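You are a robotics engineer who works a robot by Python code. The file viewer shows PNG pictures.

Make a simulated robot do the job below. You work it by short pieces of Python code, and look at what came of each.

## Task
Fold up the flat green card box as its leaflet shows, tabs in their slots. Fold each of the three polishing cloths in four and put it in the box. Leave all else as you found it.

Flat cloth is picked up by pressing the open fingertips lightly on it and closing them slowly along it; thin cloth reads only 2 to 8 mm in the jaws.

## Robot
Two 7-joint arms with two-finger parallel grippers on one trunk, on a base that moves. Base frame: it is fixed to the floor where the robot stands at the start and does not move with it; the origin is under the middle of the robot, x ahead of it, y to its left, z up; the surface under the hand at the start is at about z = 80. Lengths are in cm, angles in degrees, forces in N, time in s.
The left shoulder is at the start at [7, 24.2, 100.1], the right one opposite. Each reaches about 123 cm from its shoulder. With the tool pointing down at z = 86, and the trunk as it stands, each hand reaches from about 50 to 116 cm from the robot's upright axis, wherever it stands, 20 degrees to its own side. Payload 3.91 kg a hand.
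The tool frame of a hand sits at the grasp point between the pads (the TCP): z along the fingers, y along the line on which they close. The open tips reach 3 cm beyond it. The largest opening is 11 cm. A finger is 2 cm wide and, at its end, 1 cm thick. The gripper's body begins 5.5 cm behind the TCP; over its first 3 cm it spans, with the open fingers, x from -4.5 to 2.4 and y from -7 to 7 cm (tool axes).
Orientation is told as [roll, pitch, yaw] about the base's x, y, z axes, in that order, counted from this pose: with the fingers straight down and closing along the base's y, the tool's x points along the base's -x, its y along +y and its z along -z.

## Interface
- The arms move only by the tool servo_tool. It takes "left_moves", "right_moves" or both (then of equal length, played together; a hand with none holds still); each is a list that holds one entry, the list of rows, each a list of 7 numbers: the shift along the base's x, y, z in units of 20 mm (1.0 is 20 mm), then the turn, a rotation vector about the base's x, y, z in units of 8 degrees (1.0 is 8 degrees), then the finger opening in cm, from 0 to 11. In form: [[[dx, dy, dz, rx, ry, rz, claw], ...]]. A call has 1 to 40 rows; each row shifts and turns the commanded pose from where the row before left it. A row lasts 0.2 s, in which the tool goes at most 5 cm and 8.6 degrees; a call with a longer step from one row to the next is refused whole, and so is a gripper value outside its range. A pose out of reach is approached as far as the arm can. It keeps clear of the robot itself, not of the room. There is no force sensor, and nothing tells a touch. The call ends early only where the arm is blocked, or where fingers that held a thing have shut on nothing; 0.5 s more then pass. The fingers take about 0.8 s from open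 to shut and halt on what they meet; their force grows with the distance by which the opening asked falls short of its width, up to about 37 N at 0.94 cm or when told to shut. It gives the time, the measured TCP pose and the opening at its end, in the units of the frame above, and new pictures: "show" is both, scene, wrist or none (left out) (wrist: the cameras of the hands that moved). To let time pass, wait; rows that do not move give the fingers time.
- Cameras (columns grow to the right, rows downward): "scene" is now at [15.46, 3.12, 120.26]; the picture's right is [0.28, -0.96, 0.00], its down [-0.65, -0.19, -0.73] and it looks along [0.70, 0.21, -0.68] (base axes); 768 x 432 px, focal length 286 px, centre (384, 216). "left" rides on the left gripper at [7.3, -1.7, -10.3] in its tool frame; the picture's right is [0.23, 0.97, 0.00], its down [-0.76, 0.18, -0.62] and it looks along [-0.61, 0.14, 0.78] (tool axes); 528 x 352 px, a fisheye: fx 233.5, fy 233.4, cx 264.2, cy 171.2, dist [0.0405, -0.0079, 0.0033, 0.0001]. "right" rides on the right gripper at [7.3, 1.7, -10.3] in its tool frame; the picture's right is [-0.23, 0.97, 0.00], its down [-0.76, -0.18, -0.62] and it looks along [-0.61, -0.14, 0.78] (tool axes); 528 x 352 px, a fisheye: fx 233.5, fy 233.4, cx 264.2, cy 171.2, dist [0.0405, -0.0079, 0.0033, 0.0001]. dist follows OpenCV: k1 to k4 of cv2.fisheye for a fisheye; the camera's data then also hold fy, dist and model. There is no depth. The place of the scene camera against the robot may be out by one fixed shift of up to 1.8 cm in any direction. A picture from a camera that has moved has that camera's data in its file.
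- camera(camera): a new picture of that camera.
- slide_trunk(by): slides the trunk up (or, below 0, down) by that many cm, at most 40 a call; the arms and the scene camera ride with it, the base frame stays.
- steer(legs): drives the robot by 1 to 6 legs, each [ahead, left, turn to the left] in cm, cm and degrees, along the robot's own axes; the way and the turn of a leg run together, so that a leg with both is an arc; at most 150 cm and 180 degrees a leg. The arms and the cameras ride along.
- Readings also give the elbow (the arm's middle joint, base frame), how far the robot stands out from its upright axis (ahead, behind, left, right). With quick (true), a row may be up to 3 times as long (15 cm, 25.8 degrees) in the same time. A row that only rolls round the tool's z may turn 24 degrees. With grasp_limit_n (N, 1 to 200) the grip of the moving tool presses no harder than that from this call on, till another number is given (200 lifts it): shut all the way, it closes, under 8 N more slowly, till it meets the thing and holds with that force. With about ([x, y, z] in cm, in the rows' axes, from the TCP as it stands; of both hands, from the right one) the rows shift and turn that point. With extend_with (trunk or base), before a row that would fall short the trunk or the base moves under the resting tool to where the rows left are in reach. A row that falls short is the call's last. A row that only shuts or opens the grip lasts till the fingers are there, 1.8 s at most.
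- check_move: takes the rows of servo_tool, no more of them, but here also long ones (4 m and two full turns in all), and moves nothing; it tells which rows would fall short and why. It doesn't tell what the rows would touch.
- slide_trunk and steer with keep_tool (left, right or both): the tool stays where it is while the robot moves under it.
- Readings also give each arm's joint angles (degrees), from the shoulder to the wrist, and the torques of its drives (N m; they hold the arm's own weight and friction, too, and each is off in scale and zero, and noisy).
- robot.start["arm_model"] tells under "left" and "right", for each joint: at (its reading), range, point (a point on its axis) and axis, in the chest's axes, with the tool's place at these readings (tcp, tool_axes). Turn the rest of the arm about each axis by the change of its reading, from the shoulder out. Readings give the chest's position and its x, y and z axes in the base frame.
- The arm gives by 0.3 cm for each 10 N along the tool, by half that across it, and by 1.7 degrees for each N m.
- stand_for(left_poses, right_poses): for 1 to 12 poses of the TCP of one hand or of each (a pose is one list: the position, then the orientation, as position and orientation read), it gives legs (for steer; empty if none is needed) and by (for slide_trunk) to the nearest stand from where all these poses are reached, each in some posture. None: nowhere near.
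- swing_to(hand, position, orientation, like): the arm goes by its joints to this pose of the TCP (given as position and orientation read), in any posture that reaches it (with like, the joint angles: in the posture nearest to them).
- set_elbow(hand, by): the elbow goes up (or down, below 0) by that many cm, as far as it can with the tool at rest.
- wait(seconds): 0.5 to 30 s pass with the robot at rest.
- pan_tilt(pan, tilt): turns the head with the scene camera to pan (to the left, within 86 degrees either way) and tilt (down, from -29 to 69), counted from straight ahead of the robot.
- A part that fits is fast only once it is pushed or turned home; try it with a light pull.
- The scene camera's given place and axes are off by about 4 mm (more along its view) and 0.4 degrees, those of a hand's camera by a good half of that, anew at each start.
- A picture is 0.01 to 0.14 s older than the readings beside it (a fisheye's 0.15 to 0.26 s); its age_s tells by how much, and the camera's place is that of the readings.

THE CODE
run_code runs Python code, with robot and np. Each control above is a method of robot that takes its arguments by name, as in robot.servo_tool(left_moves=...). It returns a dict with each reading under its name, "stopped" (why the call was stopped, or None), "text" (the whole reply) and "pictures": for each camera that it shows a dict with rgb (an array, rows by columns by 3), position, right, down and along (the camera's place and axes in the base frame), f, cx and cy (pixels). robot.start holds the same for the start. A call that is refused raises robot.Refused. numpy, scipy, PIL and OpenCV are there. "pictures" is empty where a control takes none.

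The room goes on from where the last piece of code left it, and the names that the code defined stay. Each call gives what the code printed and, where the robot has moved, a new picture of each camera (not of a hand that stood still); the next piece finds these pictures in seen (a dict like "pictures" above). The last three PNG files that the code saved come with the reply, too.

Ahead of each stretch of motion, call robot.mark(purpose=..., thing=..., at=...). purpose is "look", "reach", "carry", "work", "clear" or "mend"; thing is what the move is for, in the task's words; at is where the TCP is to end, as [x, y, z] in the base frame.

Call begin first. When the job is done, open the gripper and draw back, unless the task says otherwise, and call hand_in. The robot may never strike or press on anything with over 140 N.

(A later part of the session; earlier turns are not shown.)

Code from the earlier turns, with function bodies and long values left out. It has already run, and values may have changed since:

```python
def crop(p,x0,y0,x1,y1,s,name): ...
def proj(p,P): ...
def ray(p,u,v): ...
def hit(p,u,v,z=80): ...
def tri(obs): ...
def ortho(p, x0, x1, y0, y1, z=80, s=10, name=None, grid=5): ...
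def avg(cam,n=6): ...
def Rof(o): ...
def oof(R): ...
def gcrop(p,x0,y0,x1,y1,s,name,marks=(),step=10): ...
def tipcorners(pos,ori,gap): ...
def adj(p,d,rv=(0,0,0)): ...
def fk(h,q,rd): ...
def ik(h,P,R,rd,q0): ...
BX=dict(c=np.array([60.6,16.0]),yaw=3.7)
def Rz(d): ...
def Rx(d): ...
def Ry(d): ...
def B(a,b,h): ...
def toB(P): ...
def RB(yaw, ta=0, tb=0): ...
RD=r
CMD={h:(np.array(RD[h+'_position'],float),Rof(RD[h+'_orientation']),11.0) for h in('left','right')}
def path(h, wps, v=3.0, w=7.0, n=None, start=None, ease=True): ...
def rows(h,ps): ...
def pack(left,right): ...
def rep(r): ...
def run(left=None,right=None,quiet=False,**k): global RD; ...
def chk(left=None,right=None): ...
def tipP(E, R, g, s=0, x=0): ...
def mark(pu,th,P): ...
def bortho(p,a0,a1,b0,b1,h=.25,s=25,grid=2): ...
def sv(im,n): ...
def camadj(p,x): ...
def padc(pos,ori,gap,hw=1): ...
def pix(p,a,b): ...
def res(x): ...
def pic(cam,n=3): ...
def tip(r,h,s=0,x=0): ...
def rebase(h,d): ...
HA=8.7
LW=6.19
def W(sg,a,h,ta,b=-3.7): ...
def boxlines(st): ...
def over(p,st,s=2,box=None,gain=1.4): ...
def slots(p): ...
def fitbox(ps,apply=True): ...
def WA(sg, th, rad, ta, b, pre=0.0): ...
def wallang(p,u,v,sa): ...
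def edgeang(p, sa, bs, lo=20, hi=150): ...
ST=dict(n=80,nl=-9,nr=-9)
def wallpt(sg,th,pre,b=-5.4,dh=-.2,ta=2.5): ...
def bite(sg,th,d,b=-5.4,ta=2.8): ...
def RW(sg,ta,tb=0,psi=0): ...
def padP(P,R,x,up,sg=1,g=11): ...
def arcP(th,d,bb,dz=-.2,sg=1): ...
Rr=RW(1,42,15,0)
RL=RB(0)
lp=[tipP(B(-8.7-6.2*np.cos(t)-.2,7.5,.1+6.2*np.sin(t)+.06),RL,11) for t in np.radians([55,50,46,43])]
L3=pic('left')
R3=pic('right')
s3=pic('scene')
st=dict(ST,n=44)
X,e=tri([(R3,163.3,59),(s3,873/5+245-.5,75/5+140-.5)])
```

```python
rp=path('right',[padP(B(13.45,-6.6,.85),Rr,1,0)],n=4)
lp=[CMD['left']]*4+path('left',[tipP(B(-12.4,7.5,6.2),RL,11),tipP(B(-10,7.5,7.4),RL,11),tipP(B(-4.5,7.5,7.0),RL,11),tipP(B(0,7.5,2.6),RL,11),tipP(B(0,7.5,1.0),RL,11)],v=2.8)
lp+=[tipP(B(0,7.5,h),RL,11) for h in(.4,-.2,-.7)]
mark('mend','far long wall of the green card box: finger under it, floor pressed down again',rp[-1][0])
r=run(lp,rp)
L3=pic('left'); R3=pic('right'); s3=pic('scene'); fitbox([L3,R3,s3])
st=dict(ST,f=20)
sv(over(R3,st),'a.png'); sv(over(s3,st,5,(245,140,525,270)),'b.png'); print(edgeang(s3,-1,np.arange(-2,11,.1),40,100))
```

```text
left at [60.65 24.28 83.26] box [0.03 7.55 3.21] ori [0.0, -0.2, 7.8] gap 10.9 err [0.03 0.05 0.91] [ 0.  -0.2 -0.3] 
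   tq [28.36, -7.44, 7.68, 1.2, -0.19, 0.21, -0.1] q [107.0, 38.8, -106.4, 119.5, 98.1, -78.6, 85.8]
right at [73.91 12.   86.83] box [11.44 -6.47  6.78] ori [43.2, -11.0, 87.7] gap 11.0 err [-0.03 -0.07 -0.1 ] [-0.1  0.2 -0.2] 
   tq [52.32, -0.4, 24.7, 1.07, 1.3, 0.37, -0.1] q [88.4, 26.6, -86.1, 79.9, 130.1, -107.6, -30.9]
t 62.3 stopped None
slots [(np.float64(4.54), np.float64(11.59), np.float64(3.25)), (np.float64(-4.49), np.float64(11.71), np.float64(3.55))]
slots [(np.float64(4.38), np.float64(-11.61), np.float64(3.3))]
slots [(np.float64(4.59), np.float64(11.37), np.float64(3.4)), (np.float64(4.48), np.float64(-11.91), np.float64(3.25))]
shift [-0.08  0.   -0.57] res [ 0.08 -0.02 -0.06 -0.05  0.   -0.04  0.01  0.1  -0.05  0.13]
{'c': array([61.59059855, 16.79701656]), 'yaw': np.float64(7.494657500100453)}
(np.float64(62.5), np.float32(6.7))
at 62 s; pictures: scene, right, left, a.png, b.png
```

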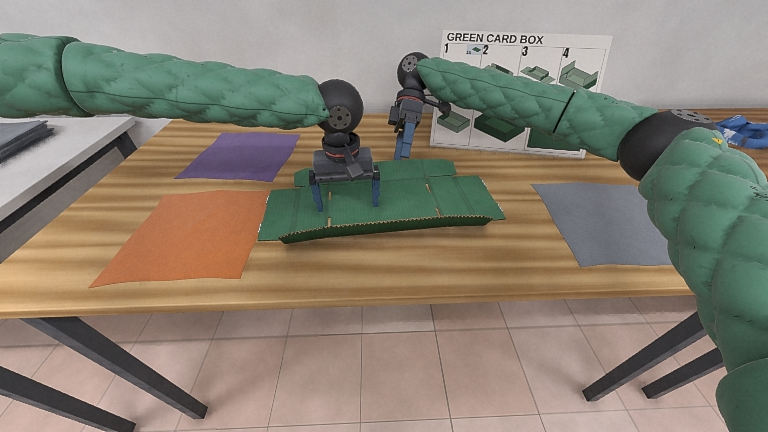

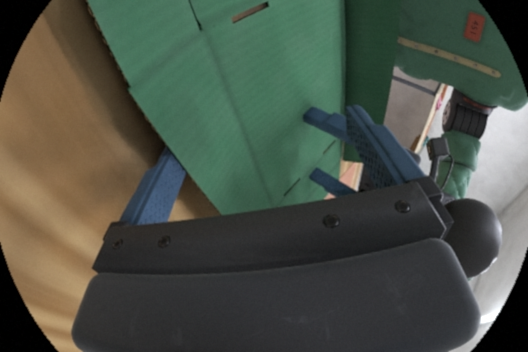

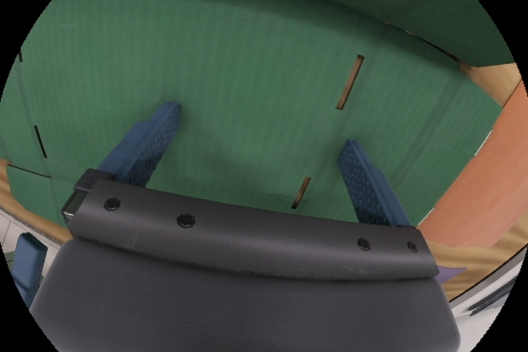

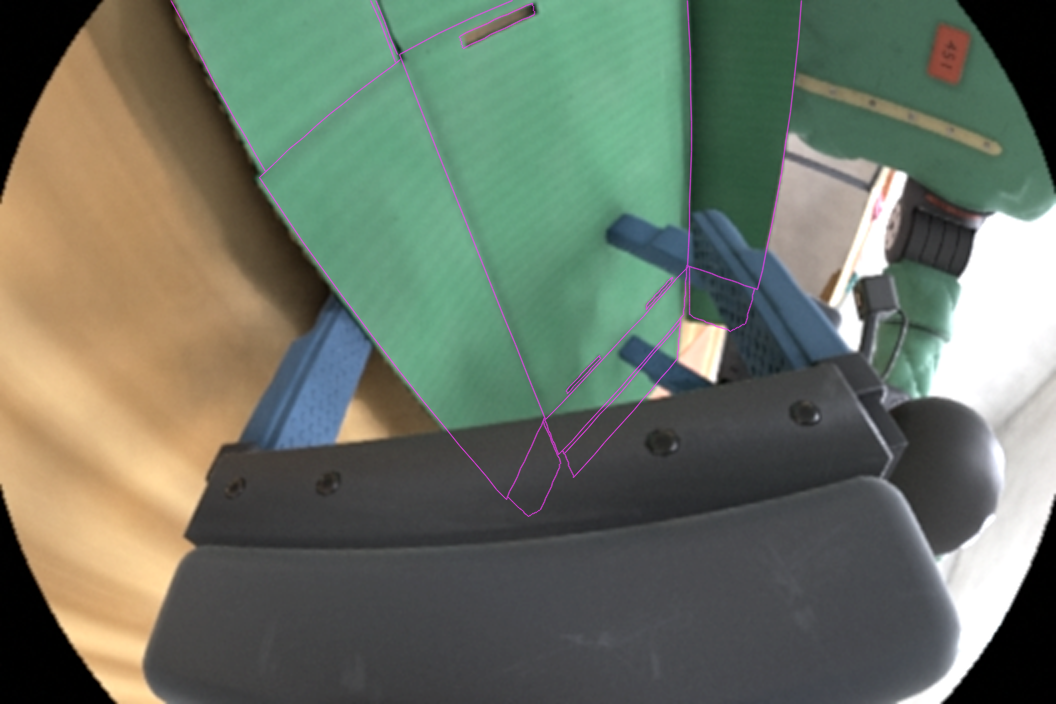

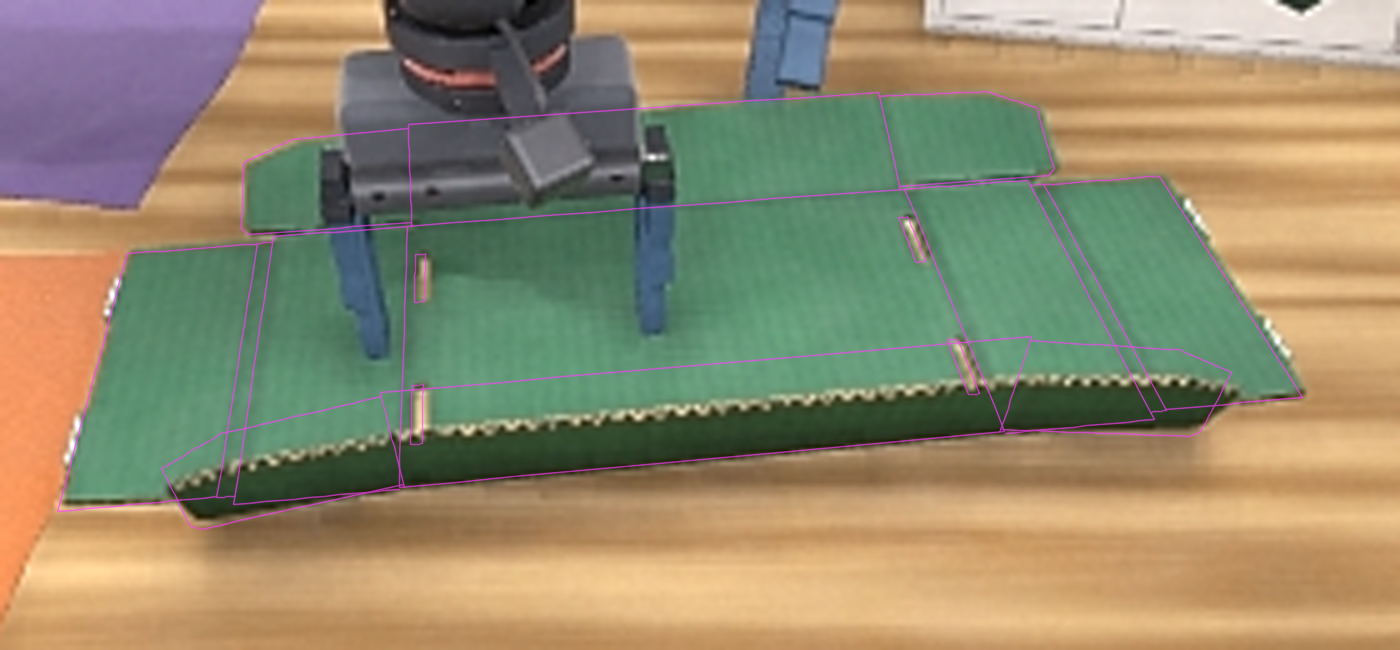

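```python
rp=[]; bb=-5.7
for th,ta,tb,u in((25,41,13,1.5),(33,37,10,1.4),(43,32,7,1.3),(54,26,4,1.2),(65,20,2,1.1),(76,14,0,1.0)):
    t=np.radians(th); edge=B(HA+LW*np.cos(t)+.15*np.sin(t)-.2,bb,.1+LW*np.sin(t)-.15*np.cos(t))
    rp.append(padP(edge,RW(1,ta,tb,0),0,u))
rp+=[WA(1,th,5.35,12,bb,.25) for th in(89,102,115,127,137,144,147,147,147,147)]
mark('work','far long wall of the green card box: fold up and crease',rp[-1][0])
r=run(None,rp); E=tip(r,'right',-1); print(E)
L3=pic('left'); R3=pic('right'); s3=pic('scene'); fitbox([L3,R3,s3],False); print(edgeang(R3,1,np.arange(-13,-7.5,.1),120,165)); sv(over(R3,dict(n=62,f=143)),'a.png')
```

```text
left at [60.6  24.26 83.26] box [-0.01  7.53  3.21] ori [0.0, -0.1, 7.4] gap 10.9 err [-0.02  0.03  0.91] [ 0.  -0.1 -0.7] 
   tq [29.35, -7.41, 7.68, 0.26, -0.42, 0.08, -0.07] q [107.2, 38.6, -106.9, 119.3, 98.4, -78.3, 85.3]
right at [61.75 11.04 87.76] box [-0.59 -5.73  7.71] ori [10.9, -0.3, 97.6] gap 11.0 err [ 0.2 -0.   0.4] [ 0.4 -1.1  0.1] 
   tq [35.22, -3.46, 19.43, 0.42, 1.6, 0.09, -0.13] q [99.5, 35.1, -93.7, 111.4, 107.7, -92.4, -21.5]
t 65.6 stopped None
[ 4.2405705  -5.69886915  3.72415356]
slots [(np.float64(4.34), np.float64(11.56), np.float64(3.25)), (np.float64(-4.53), np.float64(11.67), np.float64(3.6))]
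slots [(np.float64(-4.75), np.float64(-11.58), np.float64(3.5))]
slots [(np.float64(4.52), np.float64(11.39), np.float64(3.2)), (np.float64(4.4), np.float64(-11.92), np.float64(3.3))]
shift [-0.14 -0.03 -0.31] res [ 0.17 -0.01 -0.13 -0.07 -0.04 -0.03 -0.    0.08 -0.01  0.13]
(np.float64(145.0), np.float32(13.3))
at 66 s; pictures: scene, right, a.png
```

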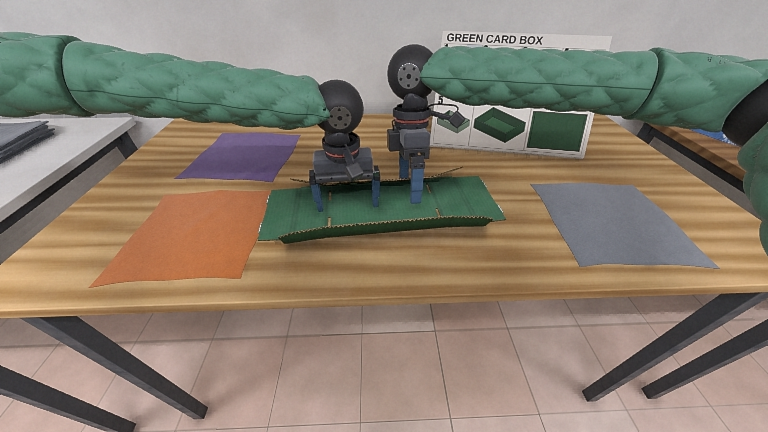

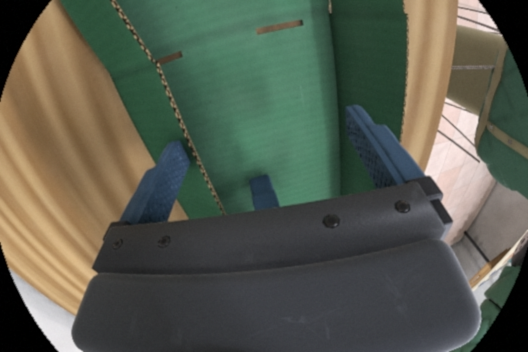

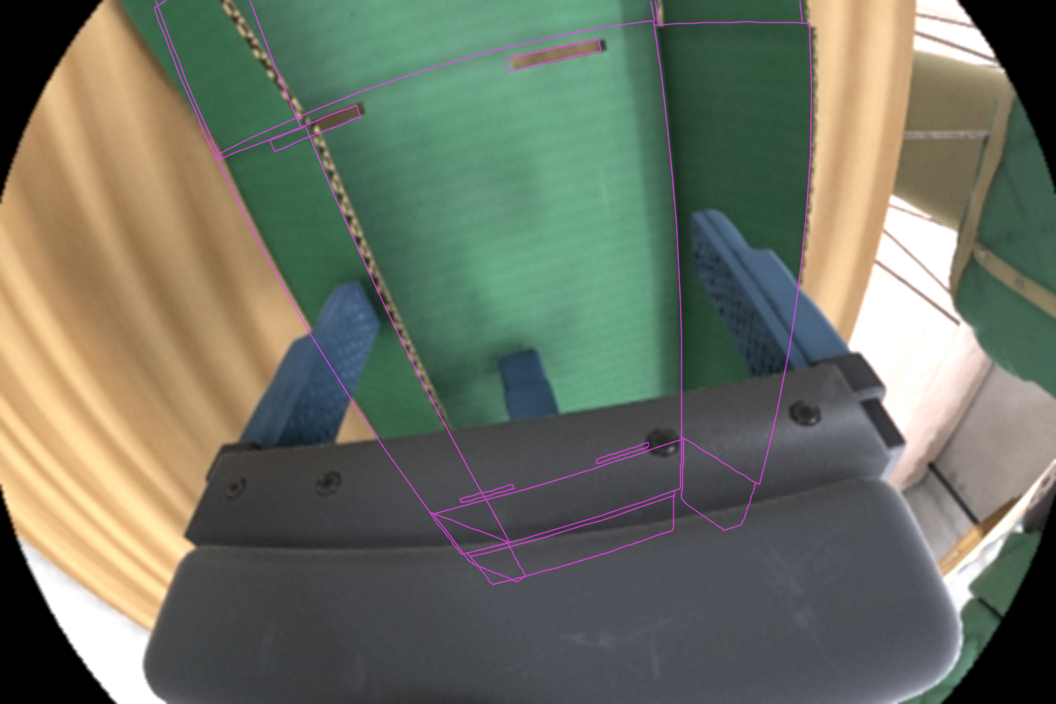

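```python
BX['c']=B(-.12,-.02,0)[:2]; BX['yaw']-=.3
r=robot.wait(seconds=1.0)
rp=[WA(1,th,5.6,12,bb,0) for th in(139,127,111,95)]+[W(1,10.4,6.3,10,bb)]
rp+=path('right',[tipP(B(8.0,-8.5,8.0),RB(90,-6),9.5),tipP(B(14.5,-16,7.6),RB(90),5.5),tipP(B(15.9,-17.3,6.3),RB(90),5)],start=rp[-1],v=3.2,ease=False)
mark('reach','far right ear of the green card box',rp[-1][0])
chk(None,rp); r=run(None,rp)
L3=pic('left'); R3=pic('right'); s3=pic('scene'); fitbox([L3,R3,s3],False)
ST=dict(n=62,nl=-3,nr=-3,f=79,fl=-9,fr=-9)
sv(over(R3,ST),'a.png'); sv(over(s3,ST,5,(245,130,525,260)),'b.png')
```

```text
every row is in reach
left at [60.6  24.26 83.26] box [0.07 7.55 3.21] ori [0.0, -0.1, 7.4] gap 10.9 err [-0.02  0.03  0.91] [ 0.  -0.1 -0.7] 
   tq [29.14, -7.8, 7.83, 0.34, -0.36, 0.23, -0.03] q [107.3, 38.6, -106.9, 119.3, 98.4, -78.3, 85.3]
right at [79.43  1.57 89.36] box [ 15.91 -17.32   9.31] ori [0.2, -0.2, 97.2] gap 5.0 err [ 0.01 -0.02  0.01] [0.2 0.2 0. ] 
   tq [44.22, -3.26, 23.67, -3.73, -0.35, 0.74, 0.1] q [99.6, 37.2, -93.9, 93.5, 97.6, -91.2, -41.1]
t 70.1 stopped None
slots [(np.float64(4.52), np.float64(11.63), np.float64(3.3)), (np.float64(-4.48), np.float64(11.68), np.float64(3.55))]
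slots [(np.float64(4.61), np.float64(-11.56), np.float64(3.5)), (np.float64(-4.55), np.float64(-11.53), np.float64(3.4))]
slots [(np.float64(4.67), np.float64(11.41), np.float64(3.45)), (np.float64(4.61), np.float64(-11.86), np.float64(3.35))]
shift [ 0.03  0.02 -0.07] res [ 0.11 -0.   -0.06 -0.04 -0.01 -0.03 -0.02 -0.05 -0.02  0.11 -0.01  0.13]
at 70 s; pictures: scene, right, a.png, b.png
```

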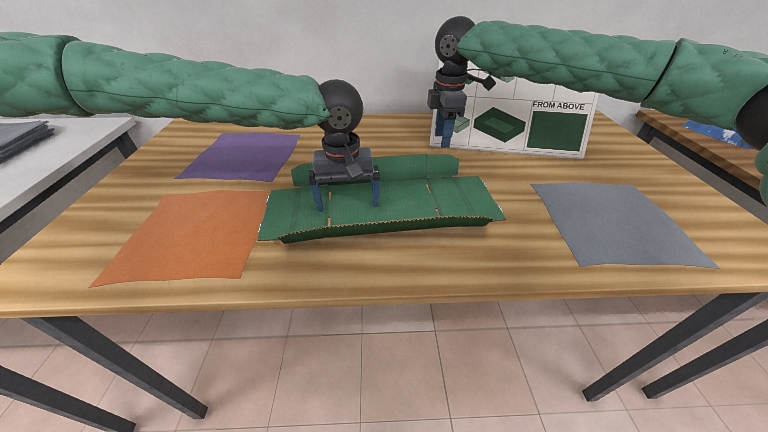

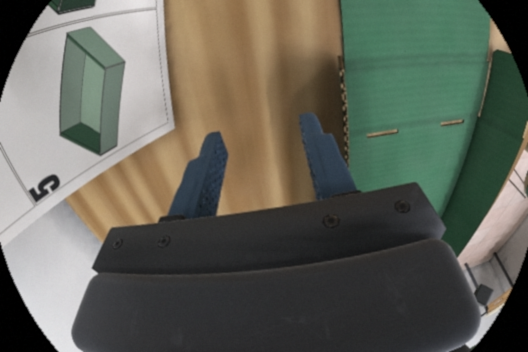

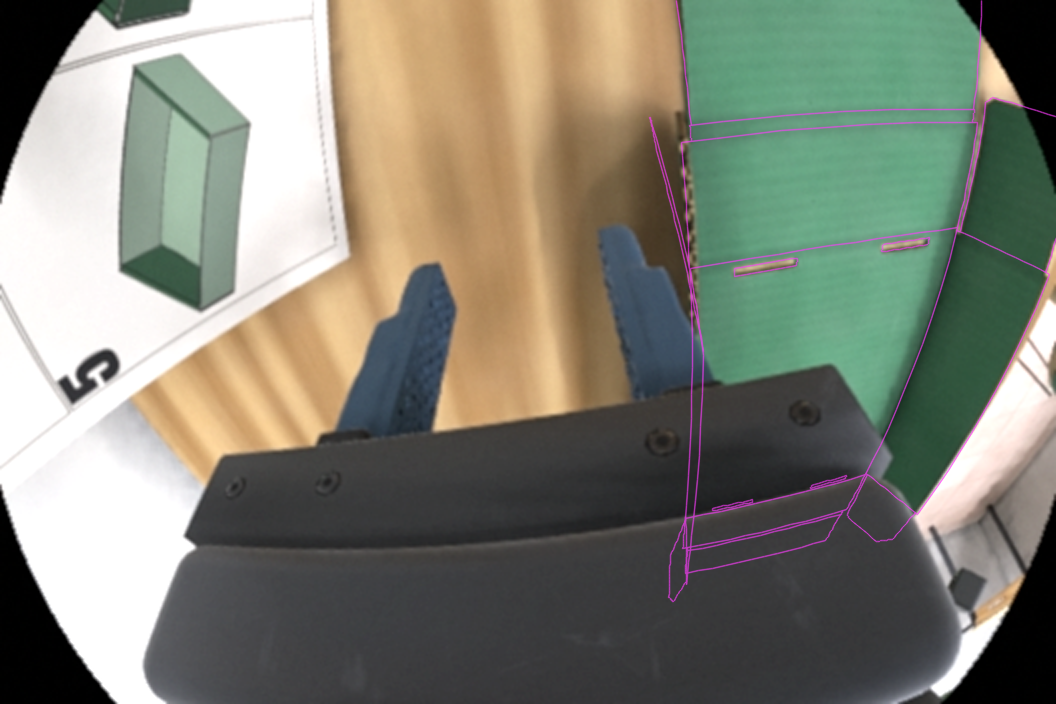

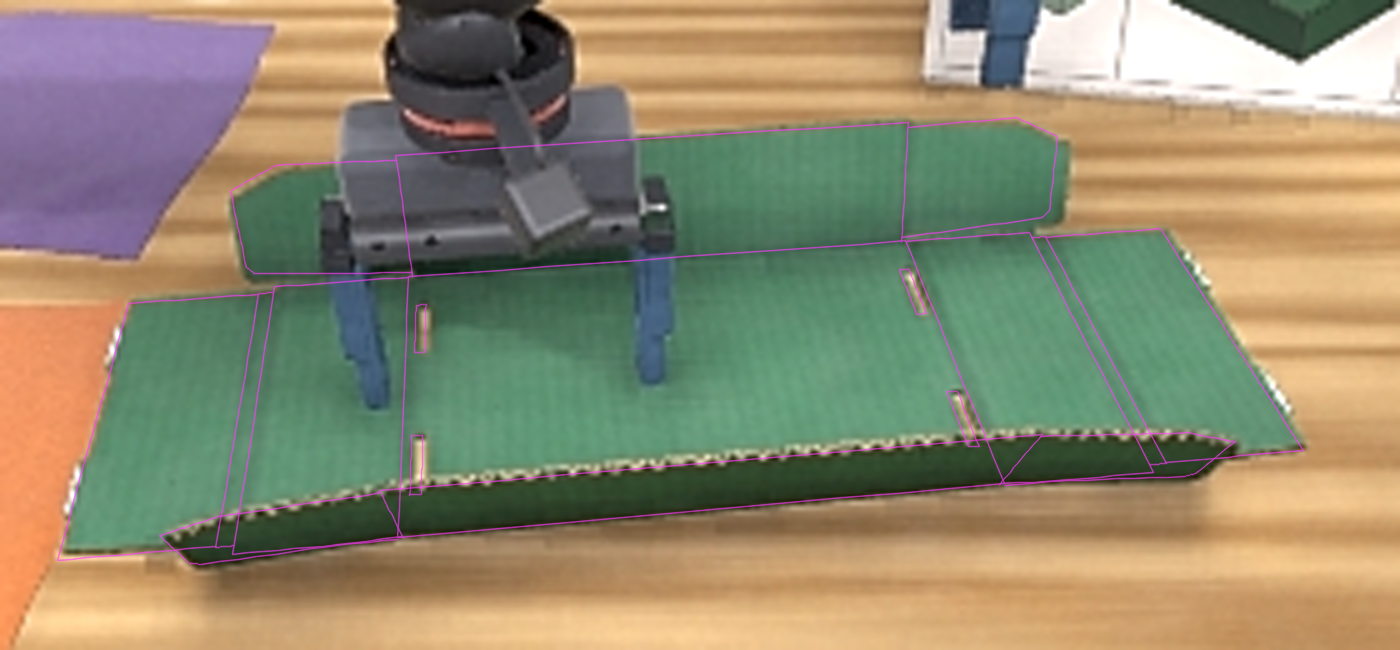

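```python
def earpath(h,sa,sb,a0,g=5):
    R=RB(90 if h=='right' else -90)
    wp=[(a0,17.3,3.5),(a0-.8,17.3,1.2),(12.2,17.3,1.0),(9.9,17.0,1.0),(8.6,15.8,1.0),(8.25,13.8,1.0),(8.15,12.0,1.0),(7.65,10.0,1.0),(7.1,8.1,1.0)]
    return path(h,[tipP(B(sa*a,sb*b,z),R,g) for a,b,z in wp],v=1.9)
rp=earpath('right',1,-1,15.6)
mark('work','far right ear of the green card box: fold in',rp[-1][0])
chk(None,rp); r=run(None,rp)
L3=pic('left'); R3=pic('right'); s3=pic('scene')
ST.update(f=84,fr=140)
sv(over(R3,ST),'a.png'); sv(over(s3,ST,5,(245,130,525,260)),'b.png')
```

```text
every row is in reach
left at [60.6  24.26 83.26] box [0.07 7.55 3.21] ori [0.0, -0.1, 7.4] gap 10.9 err [-0.02  0.03  0.91] [ 0.  -0.1 -0.7] 
   tq [29.03, -7.66, 6.63, -0.23, -0.36, 0.23, 0.02] q [107.2, 38.6, -106.9, 119.3, 98.4, -78.3, 85.3]
right at [69.55  9.63 84.08] box [ 7.12 -8.09  4.03] ori [0.3, -0.1, 97.2] gap 5.03 err [0.02 0.02 0.03] [0.1 0.3 0. ] 
   tq [41.45, -1.44, 23.88, -0.28, -0.09, 0.89, -0.11] q [97.2, 35.3, -95.1, 106.5, 95.2, -87.3, -26.3]
t 72.9 stopped None
at 73 s; pictures: scene, right, a.png, b.png
```

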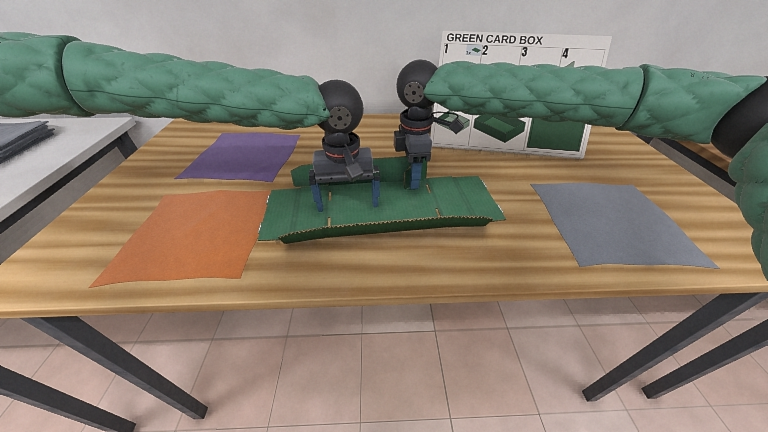

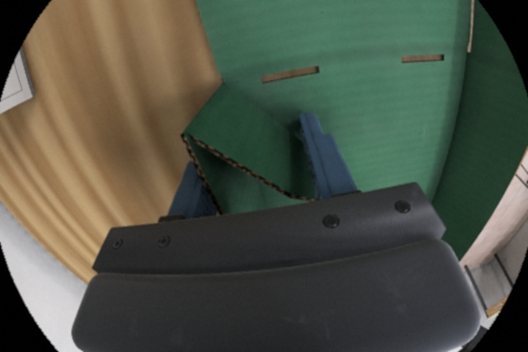

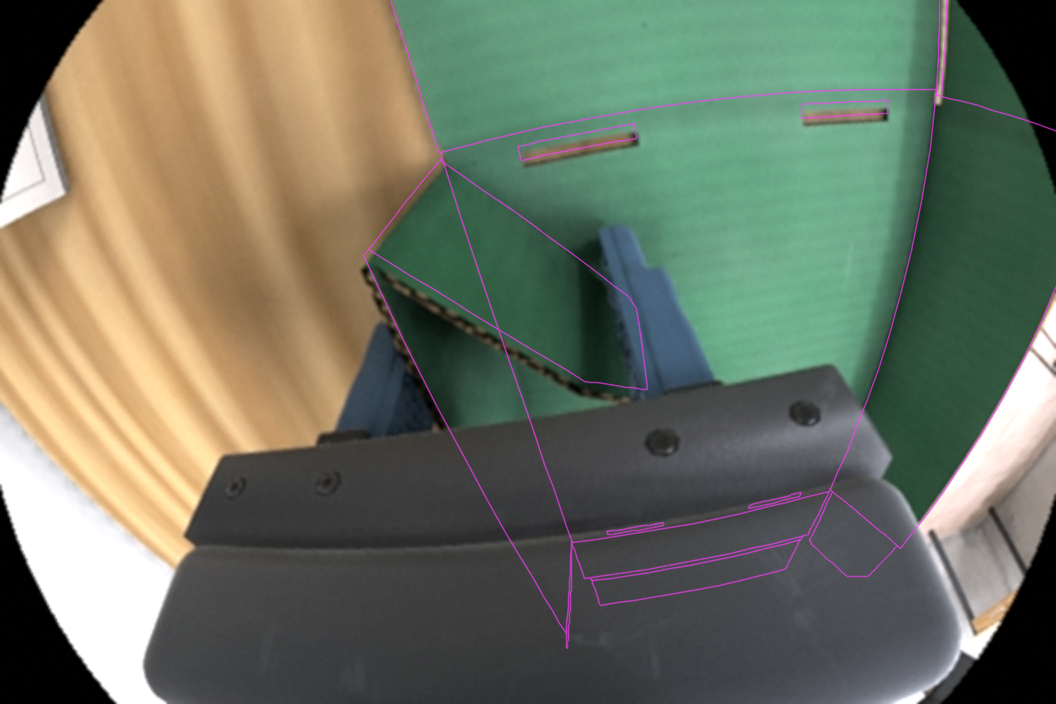

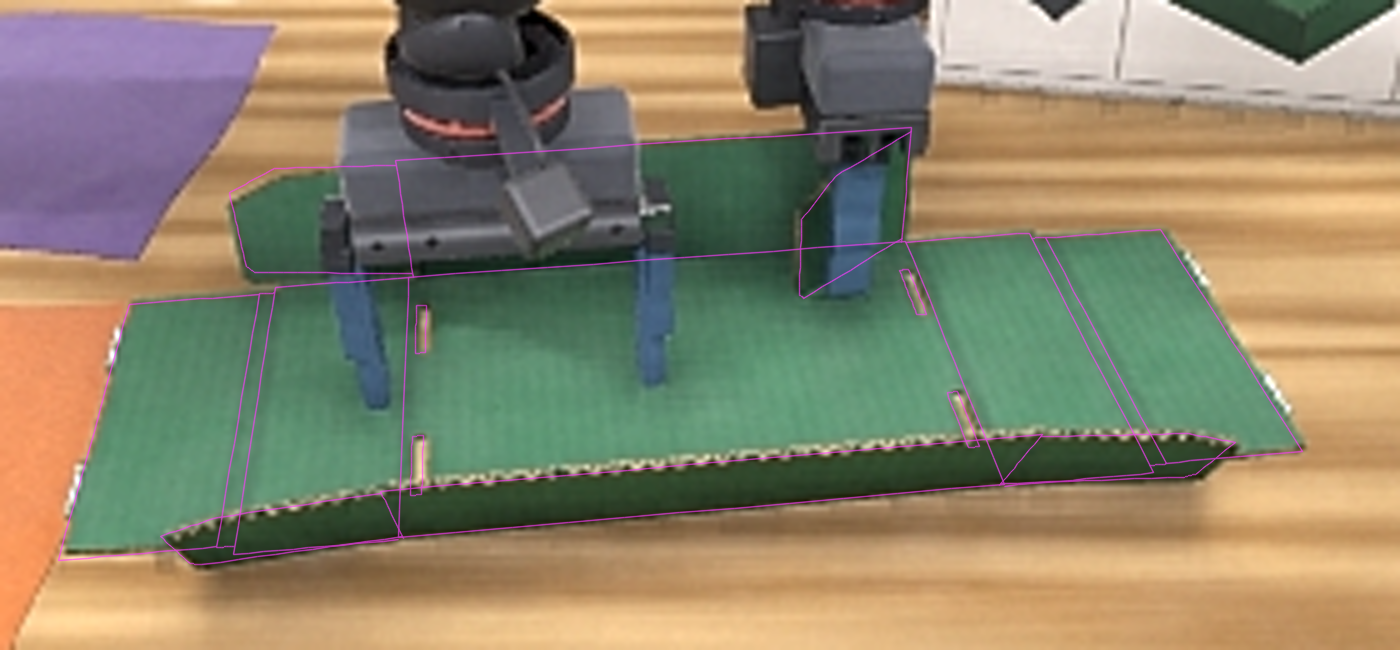

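```python
R9=RB(90)
rp=path('right',[tipP(B(a,b_,z),R9,5) for a,b_,z in((7.25,-9.4,2.4),(7.4,-11.2,4.8),(6.6,-13.0,7.8),(-2,-16,8.6),(-13,-17.3,8.0),(-17.2,-17.3,6.0))],v=3.0)
mark('reach','near right ear of the green card box',rp[-1][0])
chk(None,rp); r=run(None,rp)
L3=pic('left'); R3=pic('right'); s3=pic('scene')
ST.update(f=79,fr=78)
sv(over(R3,ST),'a.png'); sv(over(s3,ST,5,(245,130,525,260)),'b.png'); sv(over(L3,ST),'c.png')
```

```text
every row is in reach
left at [60.59 24.25 83.26] box [0.06 7.54 3.21] ori [0.0, -0.1, 7.4] gap 10.9 err [-0.03  0.02  0.91] [ 0.  -0.1 -0.7] 
   tq [28.27, -9.01, 7.86, -0.25, -0.35, 0.61, 0.0] q [107.2, 38.7, -106.9, 119.1, 98.5, -78.3, 85.0]
right at [46.53 -2.65 89.1 ] box [-17.26 -17.39   9.05] ori [0.1, -0.2, 97.2] gap 5.0 err [-0.05 -0.09  0.05] [0.2 0.1 0. ] 
   tq [26.66, -5.21, 18.71, -2.53, -0.17, 0.44, -0.12] q [103.3, 57.0, -92.4, 138.4, 101.1, -90.3, -15.8]
t 75.9 stopped None
at 76 s; pictures: scene, right, a.png, b.png, c.png
```

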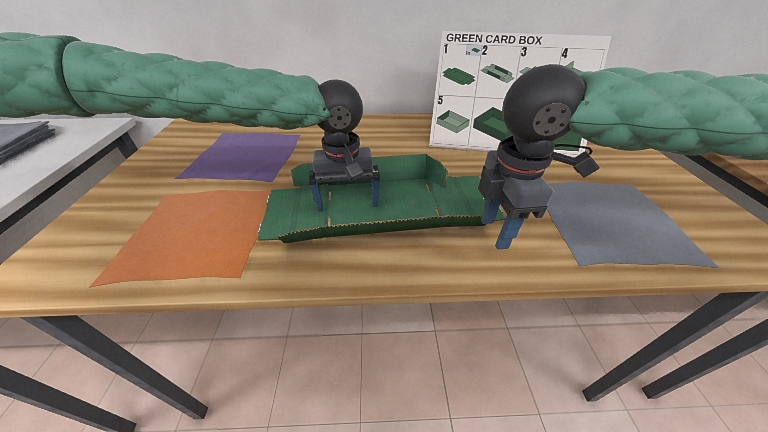

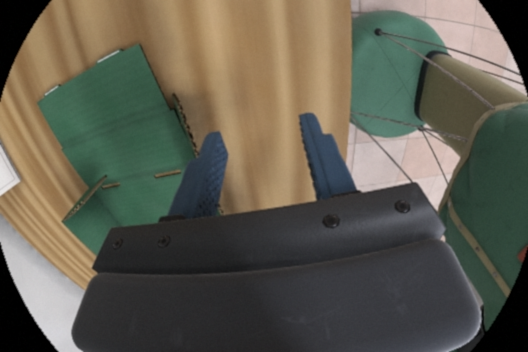

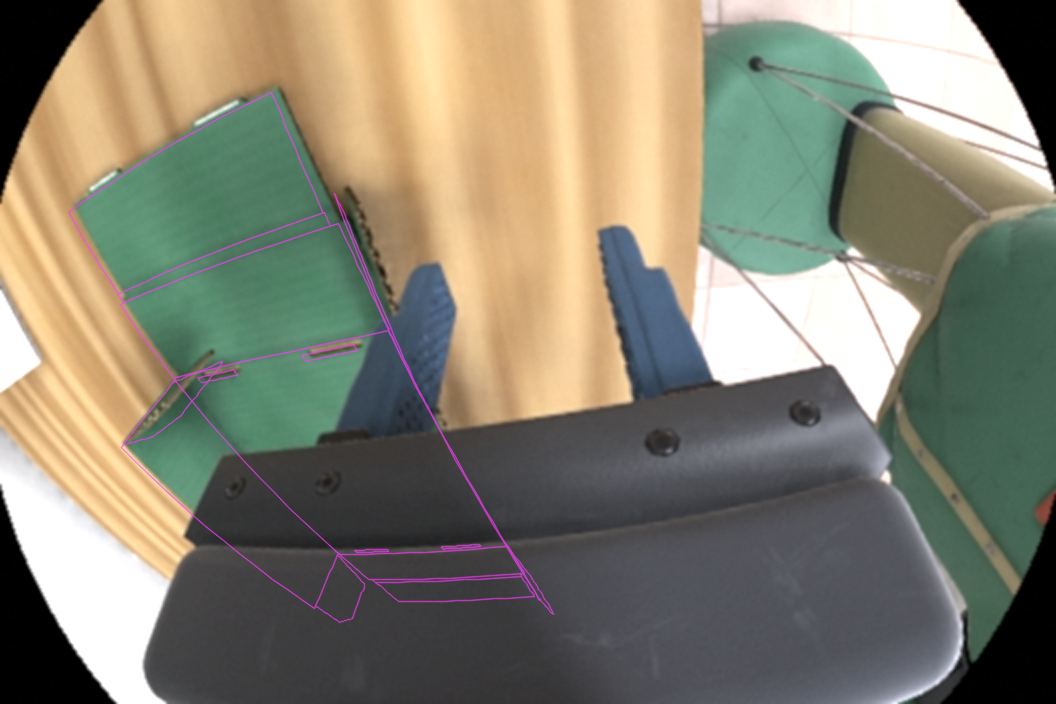

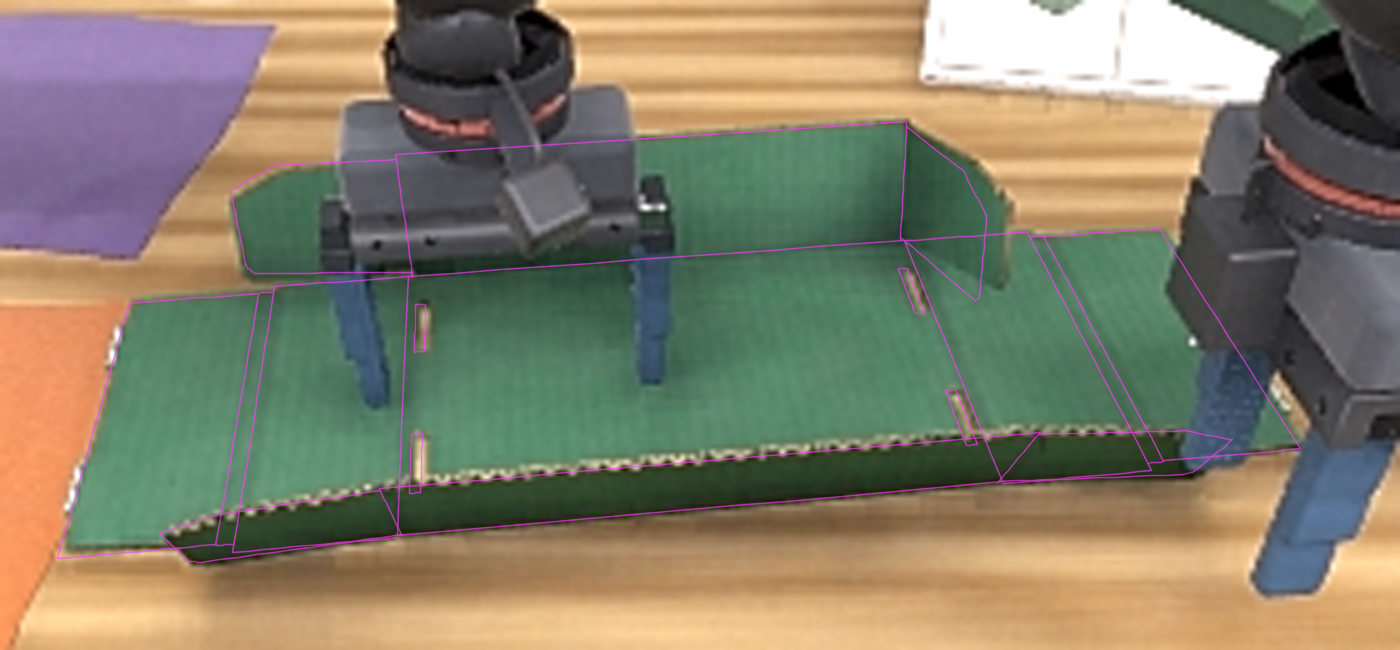

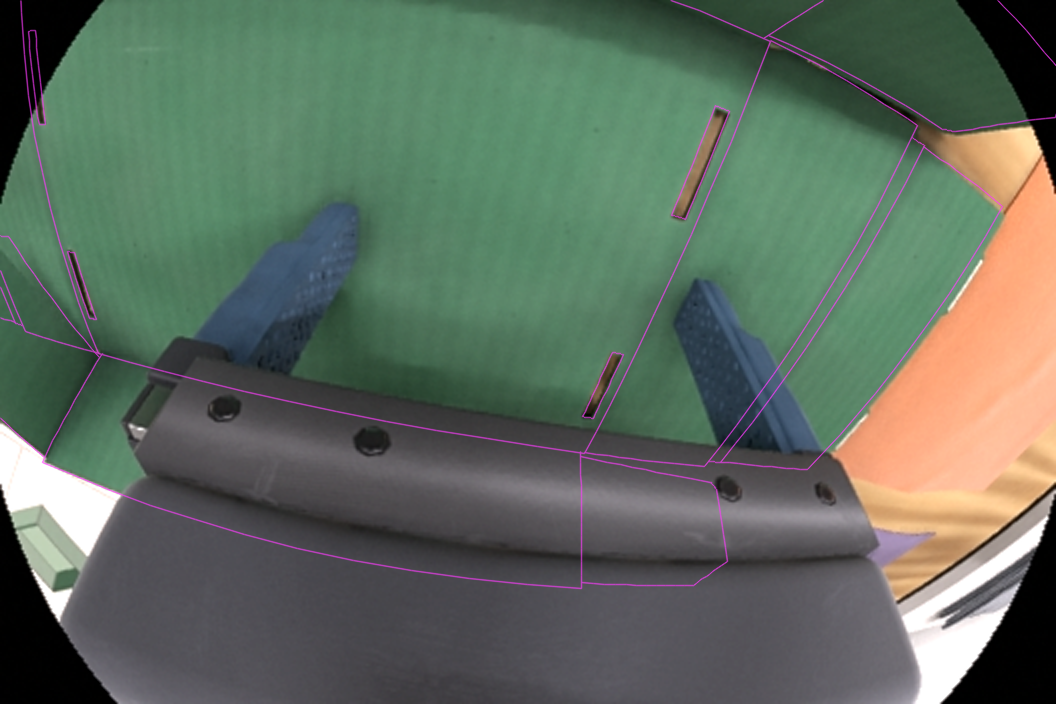

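```python
def earpath(h,sa,sb,a0,out=12.1):
    R=RB(90 if h=='right' else -90); g=out-5.6
    # (inner pad, outer pad, b, height)
    wp=[(a0,a0+g,17.3,3.3),(a0-1.0,a0-1.0+g,17.3,1.2),(10,10+g,17.3,1.0),(7.4,7.4+g,17.0,1.0),(6.1,6.1+g,15.8,1.0),(5.7,out,13.8,1.0),(5.6,out-.1,11.8,1.0),(5.4,(out+9.6)/2,9.8,1.0),(5.3,9.7,8.2,1.0),(6.4,9.5,7.9,1.0),(7.25,9.45,7.9,1.0)]
    ps=path(h,[tipP(B(sa*(i+o)/2,sb*b,z),R,o-i) for i,o,b,z in wp],v=1.9)
    return ps+[ps[-1]]*2
rp=earpath('right',-1,-1,14.2)
mark('work','near right ear of the green card box: fold in',rp[-1][0])
chk(None,rp); r=run(None,rp,grasp_limit_n=8)
L3=pic('left'); R3=pic('right'); s3=pic('scene')
ST.update(fr=64,n=85,nr=163)
sv(over(R3,ST),'a.png'); sv(over(s3,ST,5,(245,130,525,260)),'b.png')
```

```text
every row is in reach
left at [60.59 24.25 83.26] box [0.06 7.54 3.21] ori [0.0, -0.1, 7.4] gap 10.9 err [-0.03  0.02  0.91] [ 0.  -0.1 -0.7] 
   tq [28.98, -7.67, 7.56, 0.79, -0.38, 0.24, -0.07] q [107.2, 38.6, -106.9, 119.2, 98.4, -78.3, 85.2]
right at [54.13  7.88 84.06] box [-8.4  -7.89  4.01] ori [0.1, -0.2, 97.3] gap 4.05 err [-0.05  0.    0.01] [0.2 0.1 0.1] 
   tq [35.02, -1.63, 21.63, -0.43, -0.04, 0.76, 0.25] q [98.4, 42.0, -95.0, 127.3, 95.1, -86.5, -12.3]
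t 79.6 stopped None
at 80 s; pictures: scene, right, a.png, b.png
```

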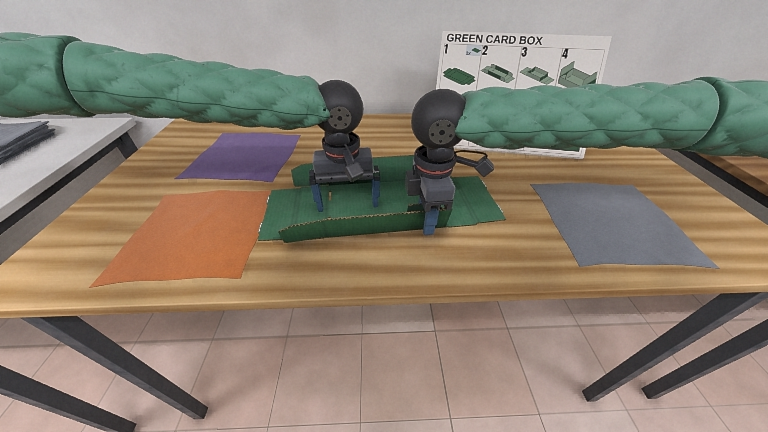

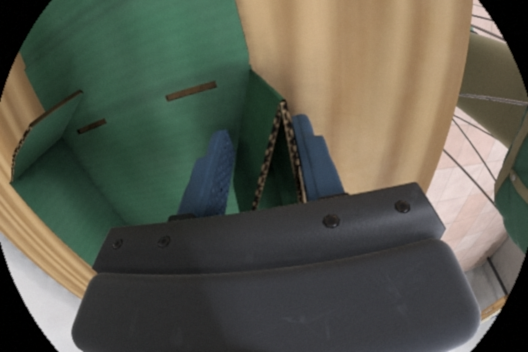

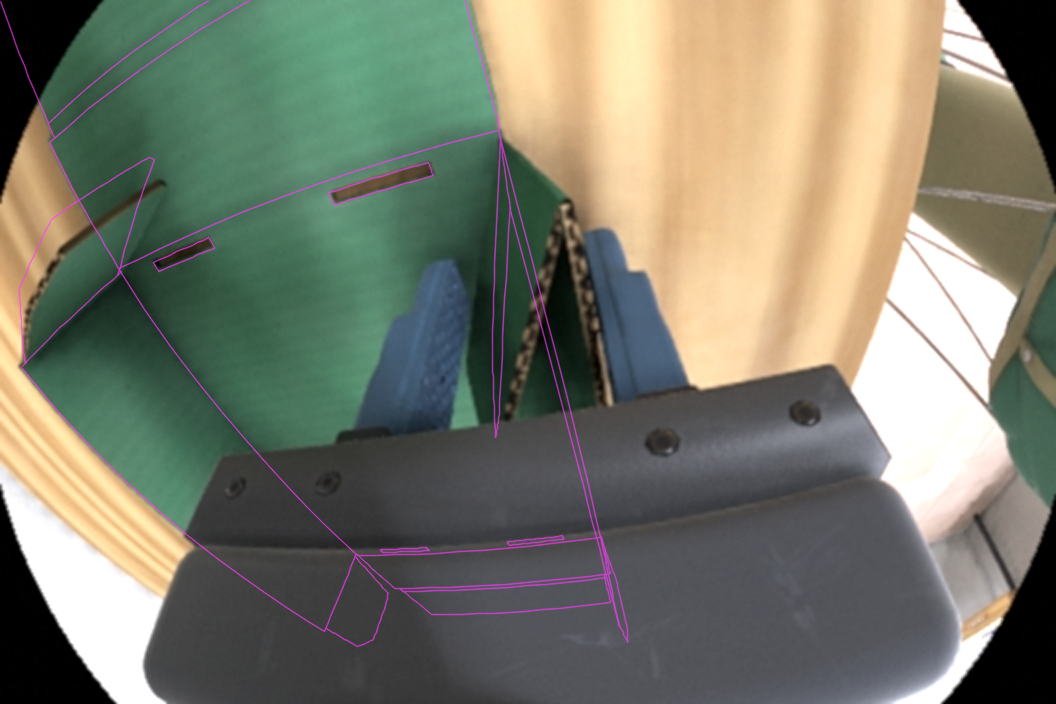

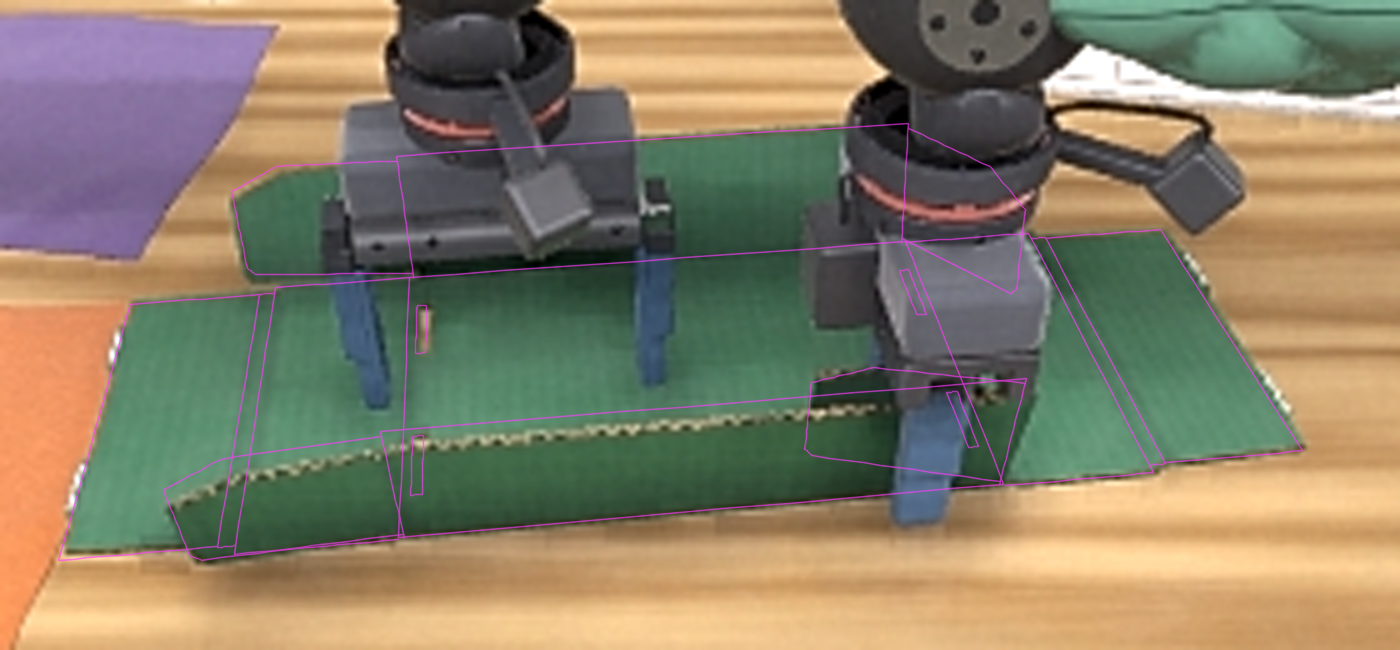

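```python
def RE(sb,tilt,yaw=0): return RB(yaw,0,-sb*tilt)
def EP(sb,b_,h_,tilt,g,a=0):
    # tip edge of the outer finger's pad at |b|=b_, height h_; tips lean inward by tilt
    return tipP(B(a,sb*b_,h_),RE(sb,tilt),g,sb)
rp=path('right',[tipP(B(a,b_,z),R9,g) for a,b_,z,g in((-6.7,-8.4,1.2,5.4),(-6.8,-9.8,2.9,5.4),(-7.0,-11.5,5.3,5.4),(-6.6,-13.5,8.2,5.4))]+[tipP(B(-3.5,-19,8.6),RB(50),6),tipP(B(-1,-22,6),RB(18,0,2),7),EP(-1,26.3,2.2,3.5,7)],v=2.8,w=8)
mark('reach','right end wall of the green card box: its edge',rp[-1][0])
chk(None,rp); r=run(None,rp)
L3=pic('left'); R4=R3; R3=pic('right'); s3=pic('scene'); fitbox([L3,R3,s3],False)
ST.update(fr=68,n=79,nr=72)
sv(over(R3,ST),'a.png'); sv(over(s3,ST,5,(245,130,525,260)),'b.png'); gcrop(R3,90,0,290,200,6,'c.png')
```

```text
every row is in reach
left at [60.6  24.24 83.26] box [0.07 7.53 3.21] ori [0.0, -0.1, 7.5] gap 10.9 err [-0.02  0.01  0.91] [ 0.  -0.1 -0.6] 
   tq [28.67, -8.83, 7.64, -0.38, -0.28, 0.5, -0.14] q [107.2, 38.7, -106.9, 119.2, 98.4, -78.3, 85.2]
right at [64.29 -6.1  85.43] box [ -0.07 -23.03   5.38] ori [3.6, -0.1, 7.3] gap 6.97 err [-0.06 -0.05 -0.03] [ 0.1 -0.1  0.1] 
   tq [33.96, -3.63, 22.66, -1.53, -0.31, 0.86, -0.25] q [101.1, 54.0, -97.9, 116.9, 97.9, -84.9, 55.0]
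t 83.8 stopped None
slots [(np.float64(4.55), np.float64(11.61), np.float64(3.3)), (np.float64(4.94), np.float64(-11.61), np.float64(3.0)), (np.float64(-4.34), np.float64(11.63), np.float64(3.5))]
slots []
slots [(np.float64(4.67), np.float64(11.39), np.float64(3.5)), (np.float64(4.66), np.float64(-11.89), np.float64(3.4))]
shift [ 0.19 -0.04  0.37] res [ 0.15 -0.01 -0.09 -0.01 -0.13 -0.09  0.02  0.1   0.1   0.13]
at 84 s; pictures: scene, right, a.png, b.png, c.png
```

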